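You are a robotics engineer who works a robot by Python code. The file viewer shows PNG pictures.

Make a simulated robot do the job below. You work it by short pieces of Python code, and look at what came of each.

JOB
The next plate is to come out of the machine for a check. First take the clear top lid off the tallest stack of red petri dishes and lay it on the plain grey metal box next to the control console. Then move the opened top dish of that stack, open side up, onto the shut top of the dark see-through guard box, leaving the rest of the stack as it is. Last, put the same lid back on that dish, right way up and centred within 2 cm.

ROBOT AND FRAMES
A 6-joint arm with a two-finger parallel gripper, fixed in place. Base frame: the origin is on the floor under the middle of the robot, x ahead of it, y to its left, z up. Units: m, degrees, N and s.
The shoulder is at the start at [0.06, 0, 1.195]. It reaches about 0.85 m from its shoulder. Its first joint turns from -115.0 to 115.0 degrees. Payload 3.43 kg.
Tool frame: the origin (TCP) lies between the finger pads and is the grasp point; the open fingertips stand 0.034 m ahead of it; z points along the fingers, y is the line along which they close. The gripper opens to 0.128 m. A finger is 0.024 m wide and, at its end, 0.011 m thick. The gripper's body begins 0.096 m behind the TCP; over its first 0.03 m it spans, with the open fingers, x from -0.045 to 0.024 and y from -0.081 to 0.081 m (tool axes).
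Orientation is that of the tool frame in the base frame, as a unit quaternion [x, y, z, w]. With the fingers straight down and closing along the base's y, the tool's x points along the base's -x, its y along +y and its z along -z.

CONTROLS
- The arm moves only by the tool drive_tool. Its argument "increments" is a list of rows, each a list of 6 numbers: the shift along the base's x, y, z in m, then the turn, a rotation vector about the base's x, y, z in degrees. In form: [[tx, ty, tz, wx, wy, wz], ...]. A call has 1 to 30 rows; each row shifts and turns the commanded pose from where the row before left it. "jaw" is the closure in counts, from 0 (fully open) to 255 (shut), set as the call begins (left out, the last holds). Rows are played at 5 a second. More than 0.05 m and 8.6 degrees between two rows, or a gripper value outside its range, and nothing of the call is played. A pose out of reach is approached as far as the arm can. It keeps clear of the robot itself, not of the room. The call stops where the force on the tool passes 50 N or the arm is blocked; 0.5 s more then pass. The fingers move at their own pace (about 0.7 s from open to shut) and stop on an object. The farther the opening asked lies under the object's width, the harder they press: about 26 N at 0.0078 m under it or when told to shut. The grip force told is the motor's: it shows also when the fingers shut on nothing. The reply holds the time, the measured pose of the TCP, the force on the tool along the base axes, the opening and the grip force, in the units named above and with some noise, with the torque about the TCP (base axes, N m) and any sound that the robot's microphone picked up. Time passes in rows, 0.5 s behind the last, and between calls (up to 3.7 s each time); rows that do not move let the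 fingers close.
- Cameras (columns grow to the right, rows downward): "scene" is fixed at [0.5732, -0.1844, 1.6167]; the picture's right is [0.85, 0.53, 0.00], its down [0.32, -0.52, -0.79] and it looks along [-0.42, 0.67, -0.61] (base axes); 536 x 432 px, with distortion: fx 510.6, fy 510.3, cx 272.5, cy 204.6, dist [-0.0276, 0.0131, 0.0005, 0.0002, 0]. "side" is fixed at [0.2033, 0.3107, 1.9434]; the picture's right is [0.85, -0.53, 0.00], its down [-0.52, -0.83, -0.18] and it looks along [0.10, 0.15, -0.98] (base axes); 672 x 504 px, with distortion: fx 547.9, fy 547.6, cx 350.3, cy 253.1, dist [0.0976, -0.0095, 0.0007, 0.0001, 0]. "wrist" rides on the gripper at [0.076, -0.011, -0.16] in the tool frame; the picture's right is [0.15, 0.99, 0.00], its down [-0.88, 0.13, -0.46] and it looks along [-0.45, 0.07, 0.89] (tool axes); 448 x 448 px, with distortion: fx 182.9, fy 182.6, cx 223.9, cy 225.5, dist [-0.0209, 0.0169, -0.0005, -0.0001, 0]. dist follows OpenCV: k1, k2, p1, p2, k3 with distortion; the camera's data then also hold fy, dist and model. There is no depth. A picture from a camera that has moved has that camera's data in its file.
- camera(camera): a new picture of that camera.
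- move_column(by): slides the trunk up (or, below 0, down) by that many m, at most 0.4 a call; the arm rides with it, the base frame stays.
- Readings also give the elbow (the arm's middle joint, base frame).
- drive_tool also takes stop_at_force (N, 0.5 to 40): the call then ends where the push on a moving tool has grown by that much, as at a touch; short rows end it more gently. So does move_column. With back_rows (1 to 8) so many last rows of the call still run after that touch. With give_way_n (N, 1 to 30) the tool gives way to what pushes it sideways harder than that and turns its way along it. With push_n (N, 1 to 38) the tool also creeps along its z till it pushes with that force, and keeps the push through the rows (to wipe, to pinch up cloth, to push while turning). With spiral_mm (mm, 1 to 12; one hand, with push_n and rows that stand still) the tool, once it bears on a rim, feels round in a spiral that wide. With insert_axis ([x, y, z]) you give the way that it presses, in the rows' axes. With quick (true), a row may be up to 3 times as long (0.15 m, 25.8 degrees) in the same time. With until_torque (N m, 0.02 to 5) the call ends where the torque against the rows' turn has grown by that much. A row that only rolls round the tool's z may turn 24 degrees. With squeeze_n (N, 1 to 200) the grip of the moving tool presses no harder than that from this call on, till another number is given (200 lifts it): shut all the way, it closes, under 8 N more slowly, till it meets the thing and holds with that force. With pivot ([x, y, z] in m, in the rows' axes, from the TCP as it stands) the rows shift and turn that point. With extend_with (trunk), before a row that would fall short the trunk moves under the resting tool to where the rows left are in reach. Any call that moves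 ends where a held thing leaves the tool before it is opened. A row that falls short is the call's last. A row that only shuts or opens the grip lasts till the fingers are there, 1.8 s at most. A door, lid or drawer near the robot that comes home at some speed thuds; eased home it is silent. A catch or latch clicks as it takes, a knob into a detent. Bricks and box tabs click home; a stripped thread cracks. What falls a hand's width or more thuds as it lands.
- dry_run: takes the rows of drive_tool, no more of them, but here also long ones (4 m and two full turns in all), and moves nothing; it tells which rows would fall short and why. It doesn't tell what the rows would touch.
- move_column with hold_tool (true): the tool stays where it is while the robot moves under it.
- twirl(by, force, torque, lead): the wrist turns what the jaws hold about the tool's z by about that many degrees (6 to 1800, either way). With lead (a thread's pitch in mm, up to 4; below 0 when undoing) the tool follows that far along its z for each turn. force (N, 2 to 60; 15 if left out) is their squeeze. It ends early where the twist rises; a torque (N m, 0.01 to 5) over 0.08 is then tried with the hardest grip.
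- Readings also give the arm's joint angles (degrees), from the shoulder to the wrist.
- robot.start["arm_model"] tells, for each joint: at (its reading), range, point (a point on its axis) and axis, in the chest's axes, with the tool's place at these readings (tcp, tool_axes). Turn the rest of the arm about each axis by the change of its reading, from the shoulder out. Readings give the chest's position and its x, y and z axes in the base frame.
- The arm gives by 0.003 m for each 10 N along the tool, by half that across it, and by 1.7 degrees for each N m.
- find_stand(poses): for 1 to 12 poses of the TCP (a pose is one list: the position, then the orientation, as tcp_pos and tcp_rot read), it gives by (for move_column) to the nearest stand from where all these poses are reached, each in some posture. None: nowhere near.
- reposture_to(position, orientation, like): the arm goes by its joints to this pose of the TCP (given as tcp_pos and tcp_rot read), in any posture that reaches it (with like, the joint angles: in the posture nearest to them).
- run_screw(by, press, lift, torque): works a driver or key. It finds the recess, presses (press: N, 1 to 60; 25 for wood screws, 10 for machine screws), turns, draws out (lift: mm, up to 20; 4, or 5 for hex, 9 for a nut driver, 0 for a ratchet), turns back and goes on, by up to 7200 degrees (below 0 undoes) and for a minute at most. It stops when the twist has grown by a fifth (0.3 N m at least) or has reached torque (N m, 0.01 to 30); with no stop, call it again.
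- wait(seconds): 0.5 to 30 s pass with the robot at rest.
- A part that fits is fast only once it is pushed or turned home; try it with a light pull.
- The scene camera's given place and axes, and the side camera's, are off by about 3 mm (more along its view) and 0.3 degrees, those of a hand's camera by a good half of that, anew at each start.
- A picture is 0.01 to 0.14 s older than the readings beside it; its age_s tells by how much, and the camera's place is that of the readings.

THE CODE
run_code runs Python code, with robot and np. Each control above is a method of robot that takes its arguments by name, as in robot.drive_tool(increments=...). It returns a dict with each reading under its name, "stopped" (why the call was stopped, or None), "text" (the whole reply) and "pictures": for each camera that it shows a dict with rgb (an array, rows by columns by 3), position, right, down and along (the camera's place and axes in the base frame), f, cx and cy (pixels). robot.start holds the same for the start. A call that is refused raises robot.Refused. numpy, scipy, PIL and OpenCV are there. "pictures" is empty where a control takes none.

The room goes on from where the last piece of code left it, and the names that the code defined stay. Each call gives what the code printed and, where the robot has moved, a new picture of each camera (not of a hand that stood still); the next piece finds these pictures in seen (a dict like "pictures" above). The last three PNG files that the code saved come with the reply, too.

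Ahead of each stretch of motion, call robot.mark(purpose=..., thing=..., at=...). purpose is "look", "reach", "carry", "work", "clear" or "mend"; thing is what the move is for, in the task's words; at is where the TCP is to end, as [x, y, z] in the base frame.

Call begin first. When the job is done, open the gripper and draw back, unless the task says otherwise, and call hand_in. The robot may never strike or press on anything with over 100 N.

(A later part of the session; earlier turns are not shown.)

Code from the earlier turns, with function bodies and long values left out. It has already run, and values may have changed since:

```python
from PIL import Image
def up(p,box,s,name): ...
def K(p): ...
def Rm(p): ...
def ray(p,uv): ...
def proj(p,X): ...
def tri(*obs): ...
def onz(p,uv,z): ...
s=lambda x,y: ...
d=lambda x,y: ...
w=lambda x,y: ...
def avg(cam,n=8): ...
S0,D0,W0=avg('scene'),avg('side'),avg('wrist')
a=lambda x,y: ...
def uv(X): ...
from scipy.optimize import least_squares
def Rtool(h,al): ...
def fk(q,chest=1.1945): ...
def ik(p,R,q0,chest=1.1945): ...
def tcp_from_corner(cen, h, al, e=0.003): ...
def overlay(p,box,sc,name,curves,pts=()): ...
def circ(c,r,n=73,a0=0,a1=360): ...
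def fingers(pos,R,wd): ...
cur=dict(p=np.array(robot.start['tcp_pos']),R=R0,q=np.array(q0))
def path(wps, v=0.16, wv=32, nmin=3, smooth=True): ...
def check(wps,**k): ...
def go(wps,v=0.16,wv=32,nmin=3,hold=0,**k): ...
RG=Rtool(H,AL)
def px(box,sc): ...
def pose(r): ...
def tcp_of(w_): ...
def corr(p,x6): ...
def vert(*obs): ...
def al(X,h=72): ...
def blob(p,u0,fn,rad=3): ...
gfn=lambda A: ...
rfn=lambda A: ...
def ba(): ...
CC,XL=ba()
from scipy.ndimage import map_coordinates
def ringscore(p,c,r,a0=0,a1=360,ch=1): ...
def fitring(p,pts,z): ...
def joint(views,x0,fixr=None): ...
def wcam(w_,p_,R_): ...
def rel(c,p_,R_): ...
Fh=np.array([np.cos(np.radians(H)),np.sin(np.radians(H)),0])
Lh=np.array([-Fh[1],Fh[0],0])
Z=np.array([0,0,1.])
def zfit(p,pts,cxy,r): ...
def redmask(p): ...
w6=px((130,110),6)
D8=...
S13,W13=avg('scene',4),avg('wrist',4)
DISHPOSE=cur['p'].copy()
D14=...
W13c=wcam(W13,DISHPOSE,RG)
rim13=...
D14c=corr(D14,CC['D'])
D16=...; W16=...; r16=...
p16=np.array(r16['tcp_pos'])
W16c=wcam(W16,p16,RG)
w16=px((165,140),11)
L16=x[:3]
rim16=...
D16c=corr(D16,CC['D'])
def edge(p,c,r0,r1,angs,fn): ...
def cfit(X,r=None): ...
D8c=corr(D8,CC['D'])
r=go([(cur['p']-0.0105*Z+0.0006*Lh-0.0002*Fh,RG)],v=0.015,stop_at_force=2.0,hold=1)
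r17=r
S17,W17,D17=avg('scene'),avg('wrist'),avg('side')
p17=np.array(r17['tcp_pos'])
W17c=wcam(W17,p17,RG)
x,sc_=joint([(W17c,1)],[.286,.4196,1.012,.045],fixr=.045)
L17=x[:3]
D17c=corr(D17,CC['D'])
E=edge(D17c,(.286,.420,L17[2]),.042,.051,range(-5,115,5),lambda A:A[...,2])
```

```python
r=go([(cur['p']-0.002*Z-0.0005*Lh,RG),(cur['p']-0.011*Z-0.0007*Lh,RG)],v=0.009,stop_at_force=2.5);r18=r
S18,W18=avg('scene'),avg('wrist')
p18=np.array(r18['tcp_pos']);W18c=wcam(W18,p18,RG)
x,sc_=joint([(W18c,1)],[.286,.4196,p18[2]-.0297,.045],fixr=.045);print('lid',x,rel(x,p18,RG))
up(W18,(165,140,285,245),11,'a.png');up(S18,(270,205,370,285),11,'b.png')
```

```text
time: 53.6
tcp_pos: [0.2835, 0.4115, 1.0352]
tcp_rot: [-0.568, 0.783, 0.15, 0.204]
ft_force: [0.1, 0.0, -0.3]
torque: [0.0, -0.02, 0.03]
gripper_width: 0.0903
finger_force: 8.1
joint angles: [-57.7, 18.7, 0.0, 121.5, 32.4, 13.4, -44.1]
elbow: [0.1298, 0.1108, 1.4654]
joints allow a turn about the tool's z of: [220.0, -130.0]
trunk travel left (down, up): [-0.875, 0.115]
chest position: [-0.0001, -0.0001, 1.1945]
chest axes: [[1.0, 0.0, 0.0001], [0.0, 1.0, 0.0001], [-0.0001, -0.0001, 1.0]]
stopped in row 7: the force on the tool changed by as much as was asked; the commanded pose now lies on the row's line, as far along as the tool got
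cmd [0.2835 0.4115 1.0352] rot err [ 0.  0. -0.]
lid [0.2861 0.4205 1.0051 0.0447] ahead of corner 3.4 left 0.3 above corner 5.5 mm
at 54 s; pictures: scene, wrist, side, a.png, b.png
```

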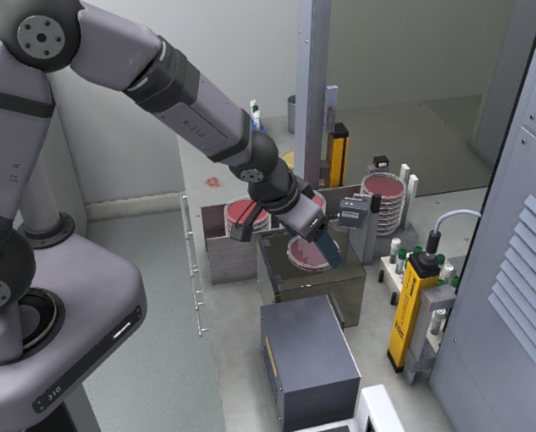

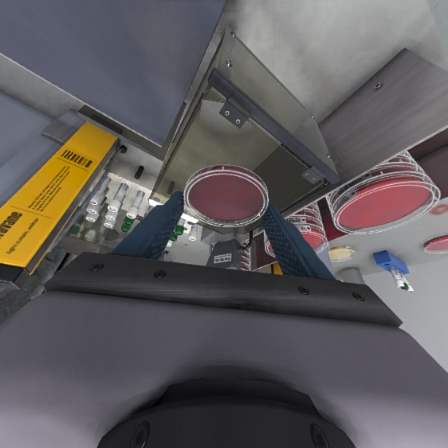

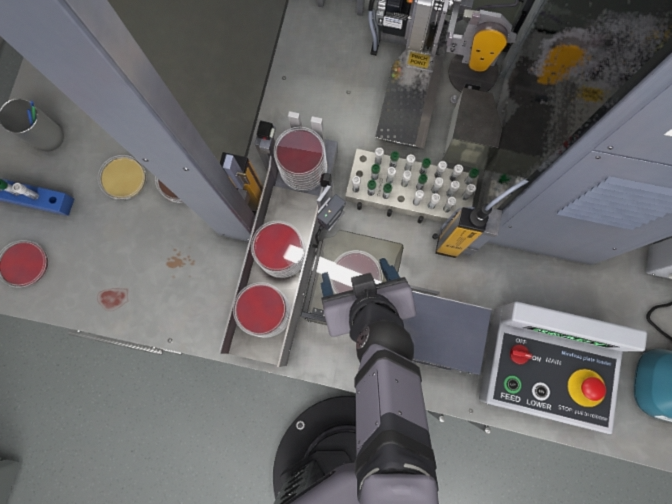

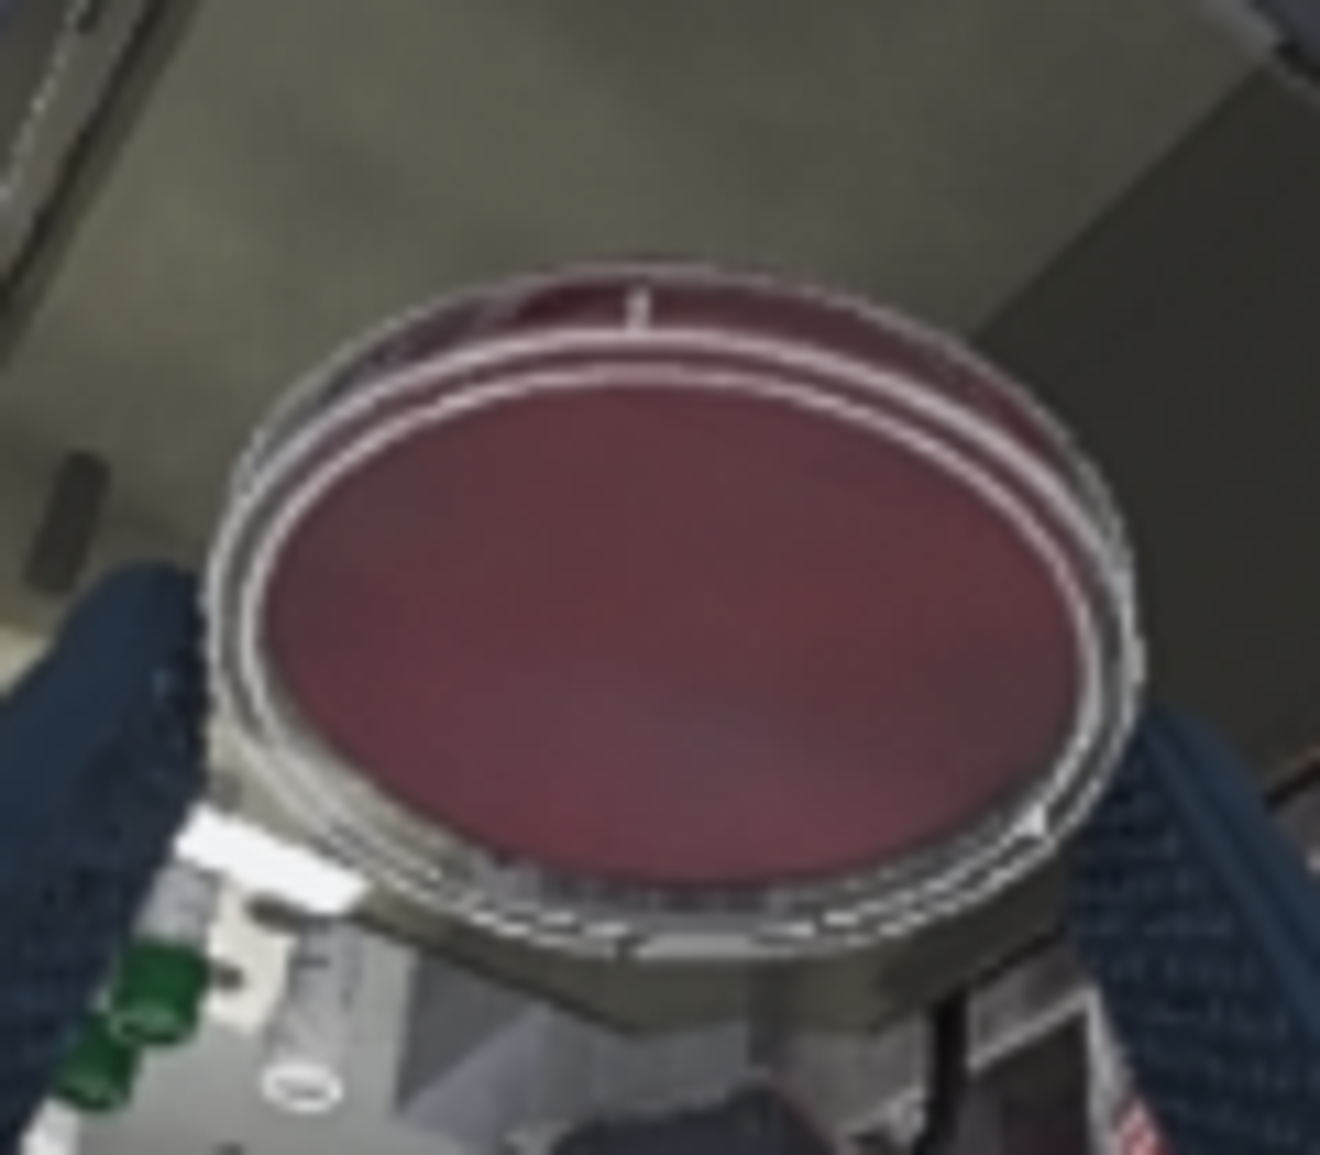

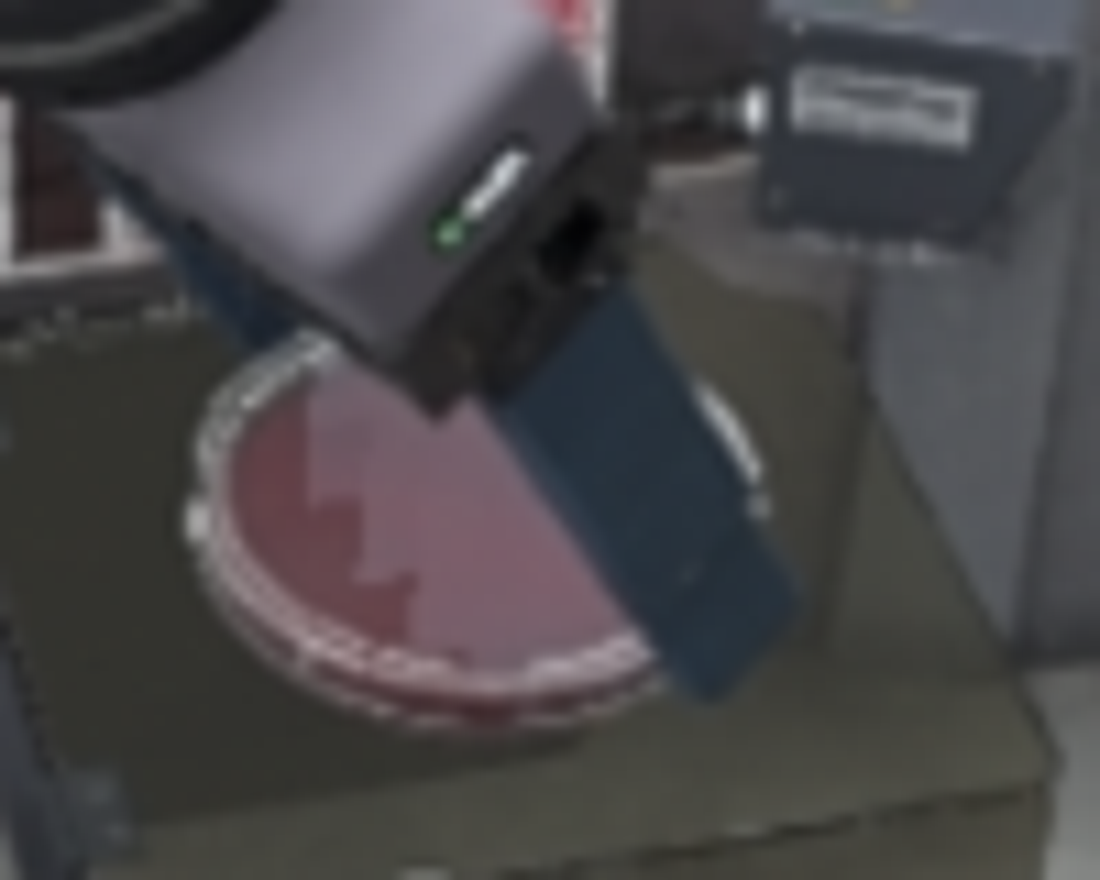

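```python
end=np.array([0.33,0.31,1.17])
robot.mark(purpose="clear",thing="closed dish on the guard box",at=[float(x) for x in end])
r=robot.drive_tool(increments=[[0]*6]*2,jaw=20);print(r['gripper_width'],r['ft_force'])
if r['gripper_width']>0.1:
    r=go([(cur['p']+0.035*Z,RG),(cur['p']+np.array([0.008,-0.025,0.075]),RG),(end,RG)],v=0.12,jaw=0)
    S19,W19,D19=avg('scene'),avg('wrist'),avg('side')
    S19c,D19c=corr(S19,CC['S']),corr(D19,CC['D']);W19c=wcam(W19,np.array(r['tcp_pos']),RG)
    up(S19,(215,145,435,300),6,'a.png');up(D19,(215,100,425,350),5,'b.png');up(W19,(170,130,320,250),8,'c.png')
```

```text
0.1182 [0.1, 0.3, -1.0]
time: 56.7
tcp_pos: [0.3313, 0.3093, 1.1688]
tcp_rot: [-0.569, 0.783, 0.147, 0.203]
ft_force: [0.3, -1.3, 0.4]
torque: [0.0, 0.01, 0.03]
gripper_width: 0.128
finger_force: 0.2
joint angles: [-39.7, -3.6, 0.0, 120.2, 23.3, 40.7, -47.1]
elbow: [0.0702, 0.0107, 1.4949]
joints allow a turn about the tool's z of: [220.0, -120.0]
trunk travel left (down, up): [-0.875, 0.115]
chest position: [-0.0001, -0.0001, 1.1945]
chest axes: [[1.0, 0.0, 0.0], [0.0, 1.0, 0.0001], [0.0, -0.0001, 1.0]]
cmd [0.33 0.31 1.17] rot err [ 0.02 -0.06 -0.  ]
at 57 s; pictures: scene, wrist, side, a.png, b.png, c.png
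```

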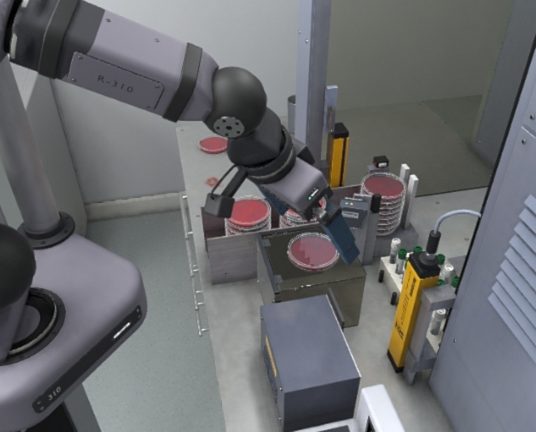

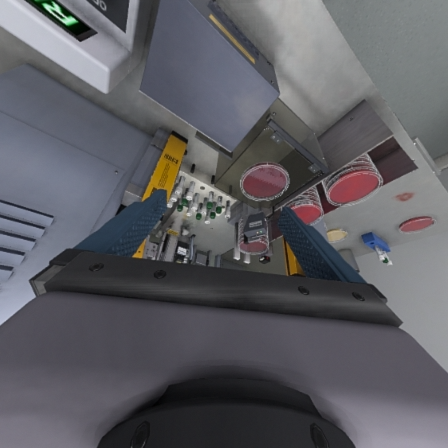

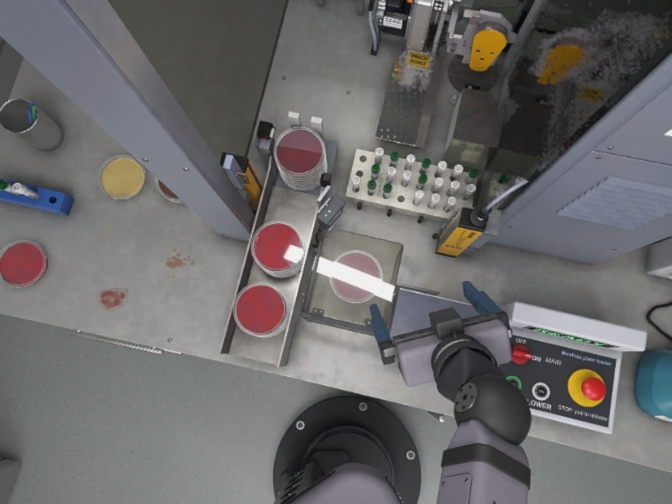

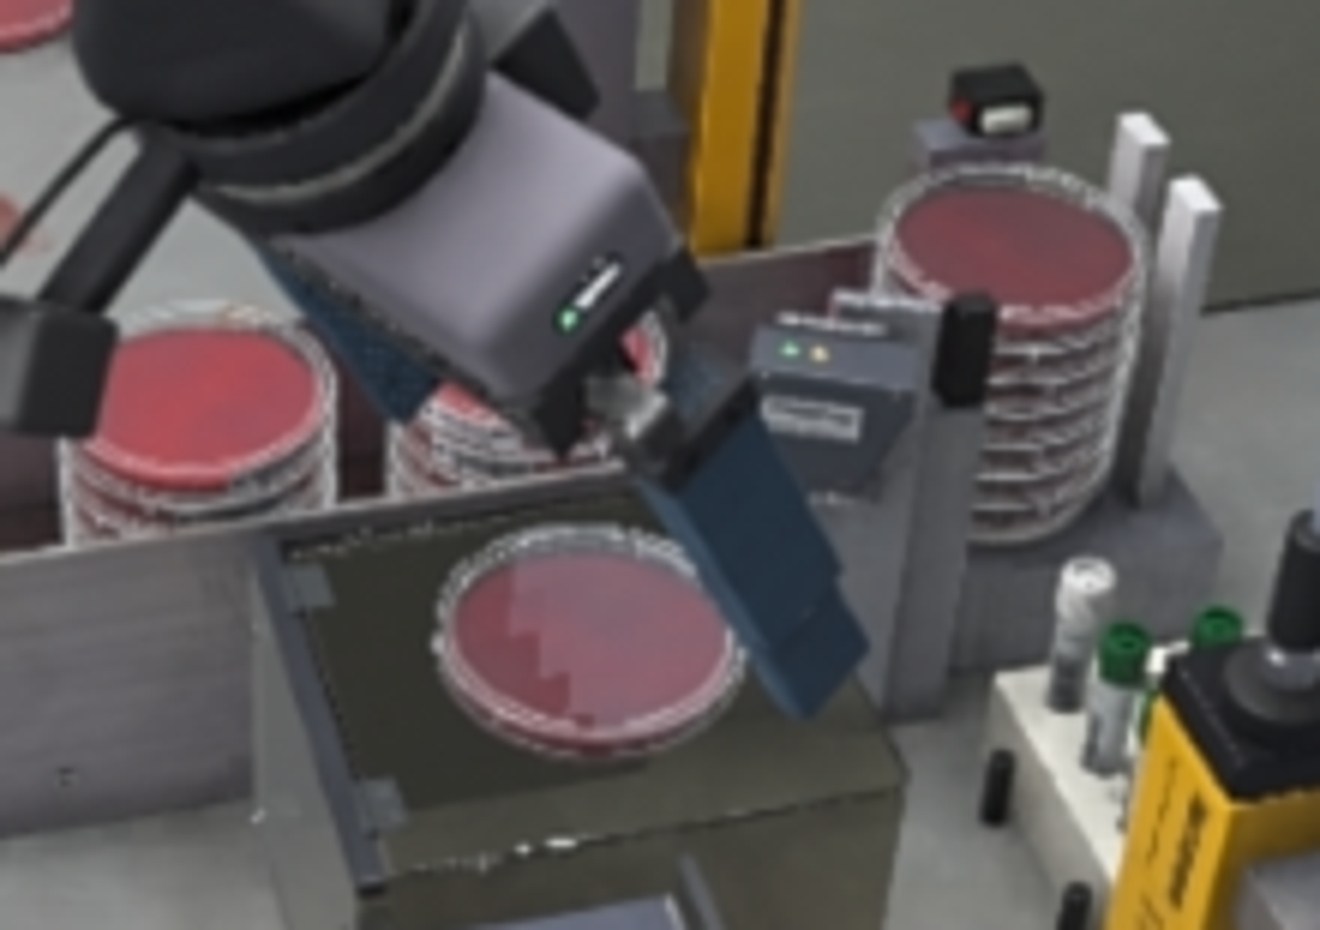

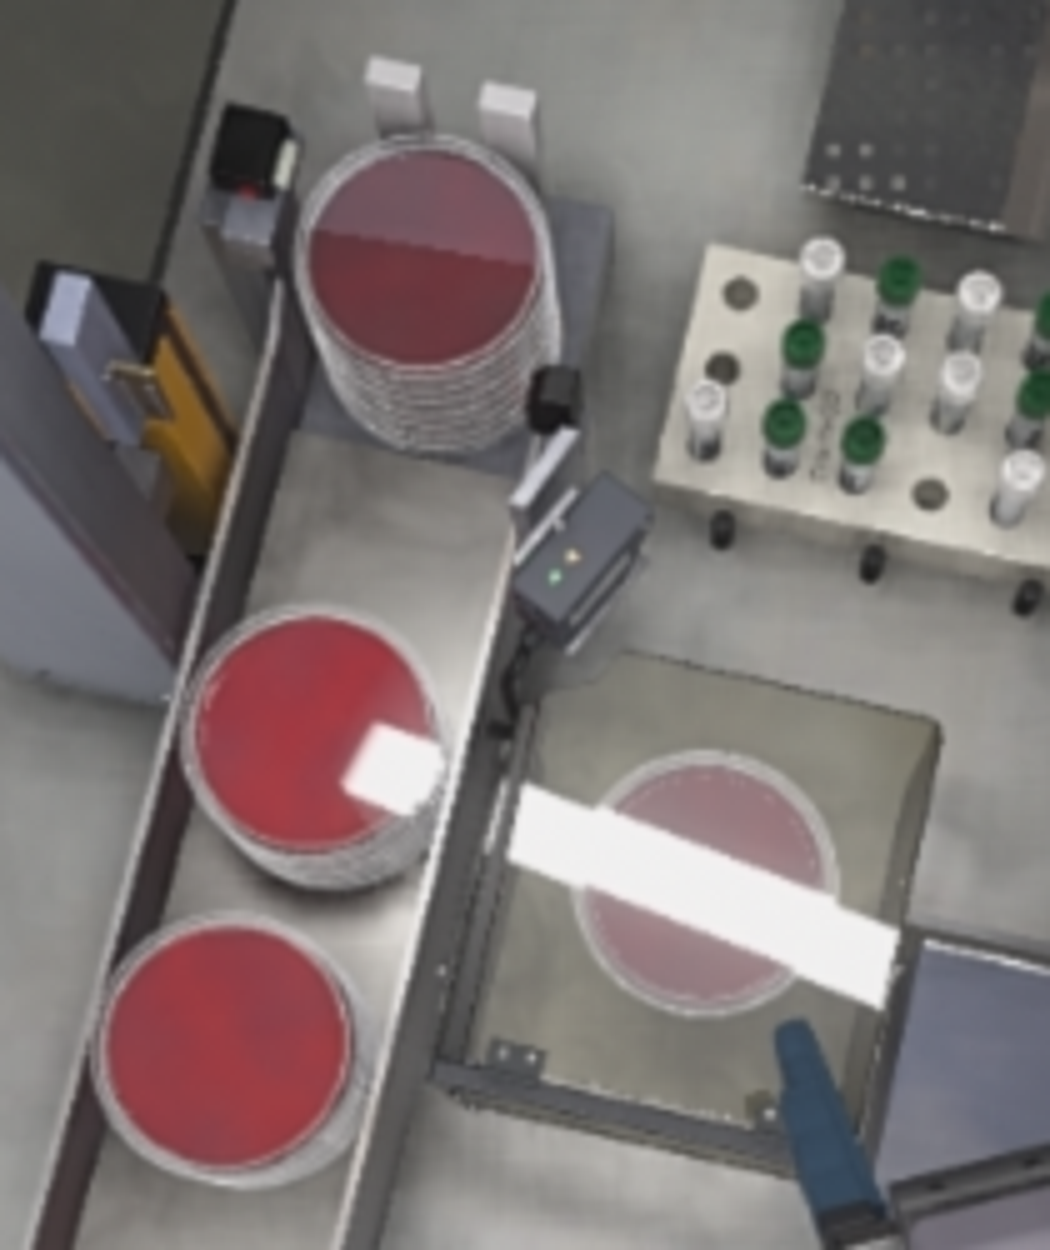

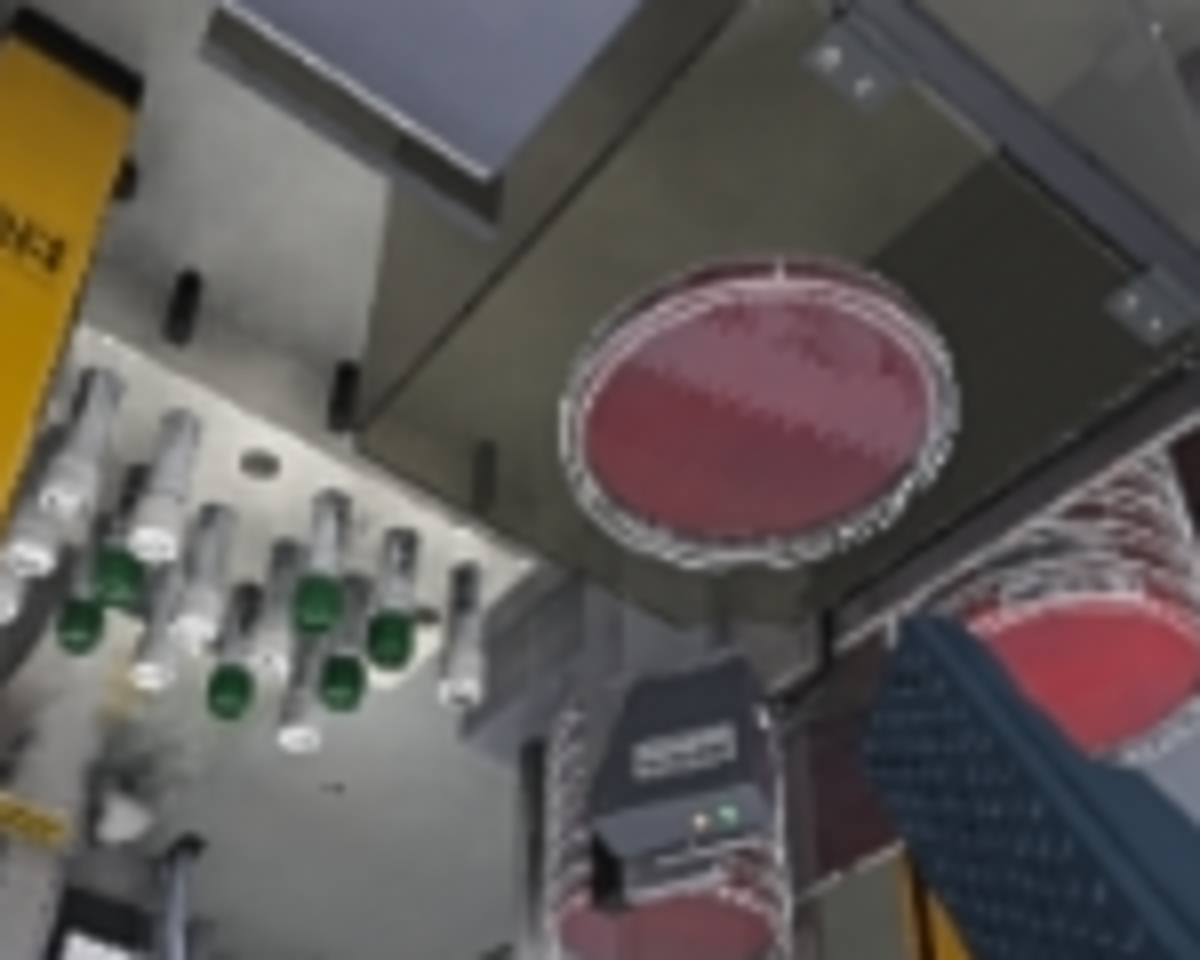

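```python
angs=list(range(15,105,6))+list(range(195,285,6))
E=edge(D19c,(.286,.4207,1.005),.042,.051,angs,lambda A:A[...,2]);print('lid',cfit(E))
E=edge(D19c,(.286,.4207,.998),.036,.047,angs,lambda A:A[...,0]-A[...,1]);print('dish',cfit(E))
print('lid height',joint([(W19c,1),(S19c,1)],[.286,.4205,1.005,.045]))
Dz=np.abs(D19['f32']/D19['f32'][:250].mean()-D0['f32']/D0['f32'][:250].mean()).mean(2)
Image.fromarray(np.clip(Dz*500,0,255).astype(np.uint8)).resize((1344,1008)).save('a.png')
```

```text
lid (array([0.2861, 0.4212, 0.0462]), np.float64(0.0002))
dish (array([0.2863, 0.4214, 0.0411]), np.float64(0.0005))
lid height (array([0.2862, 0.4182, 1.0072, 0.0425]), np.float64(-243.3))
at 57 s; pictures: a.png
```

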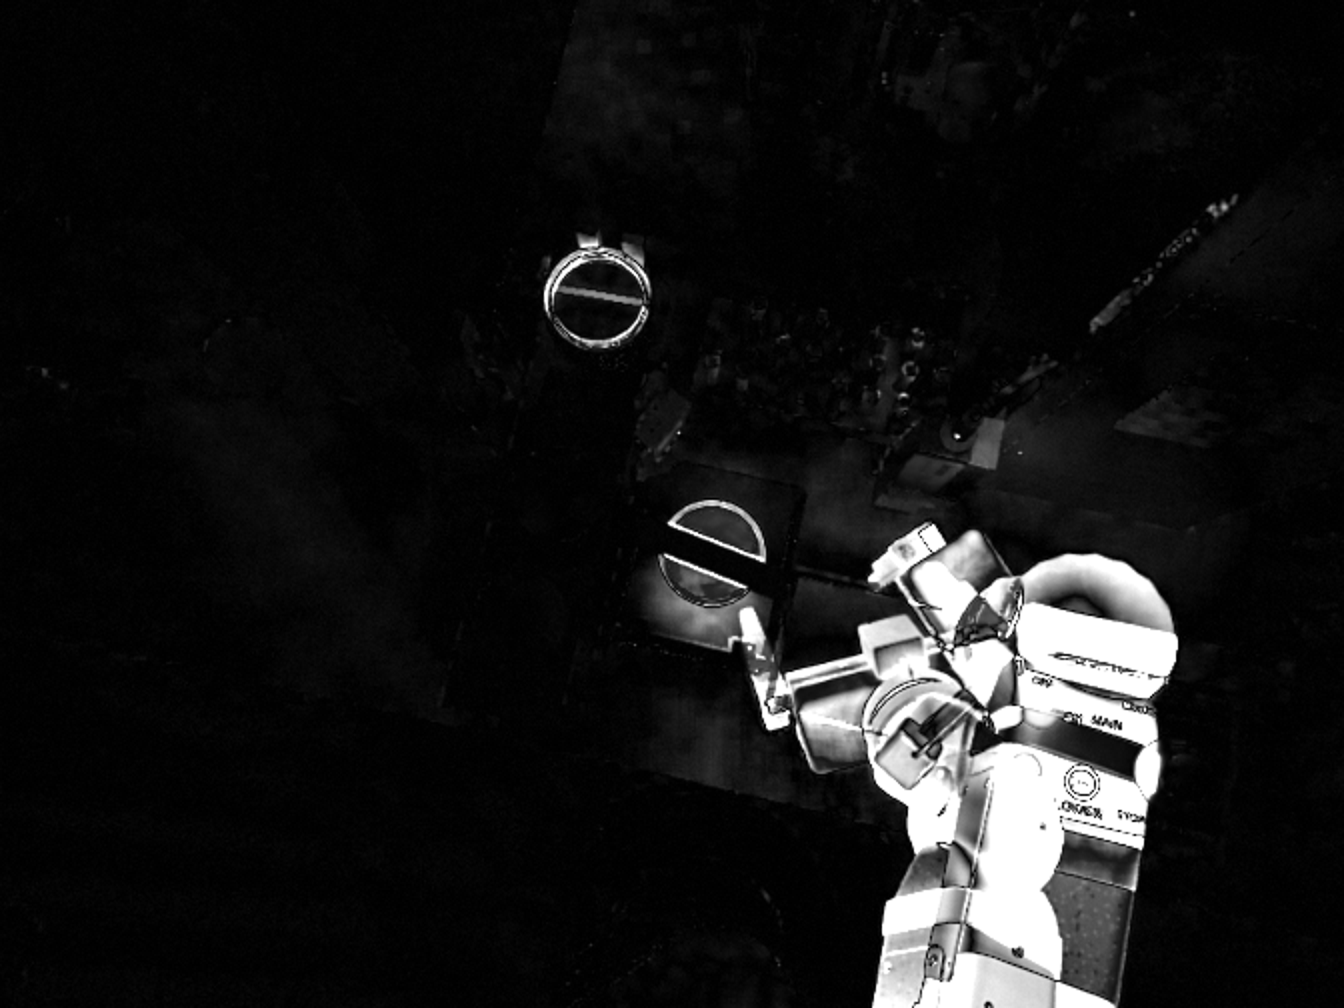

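Request:
hand_in()

```text
Handed in.
```

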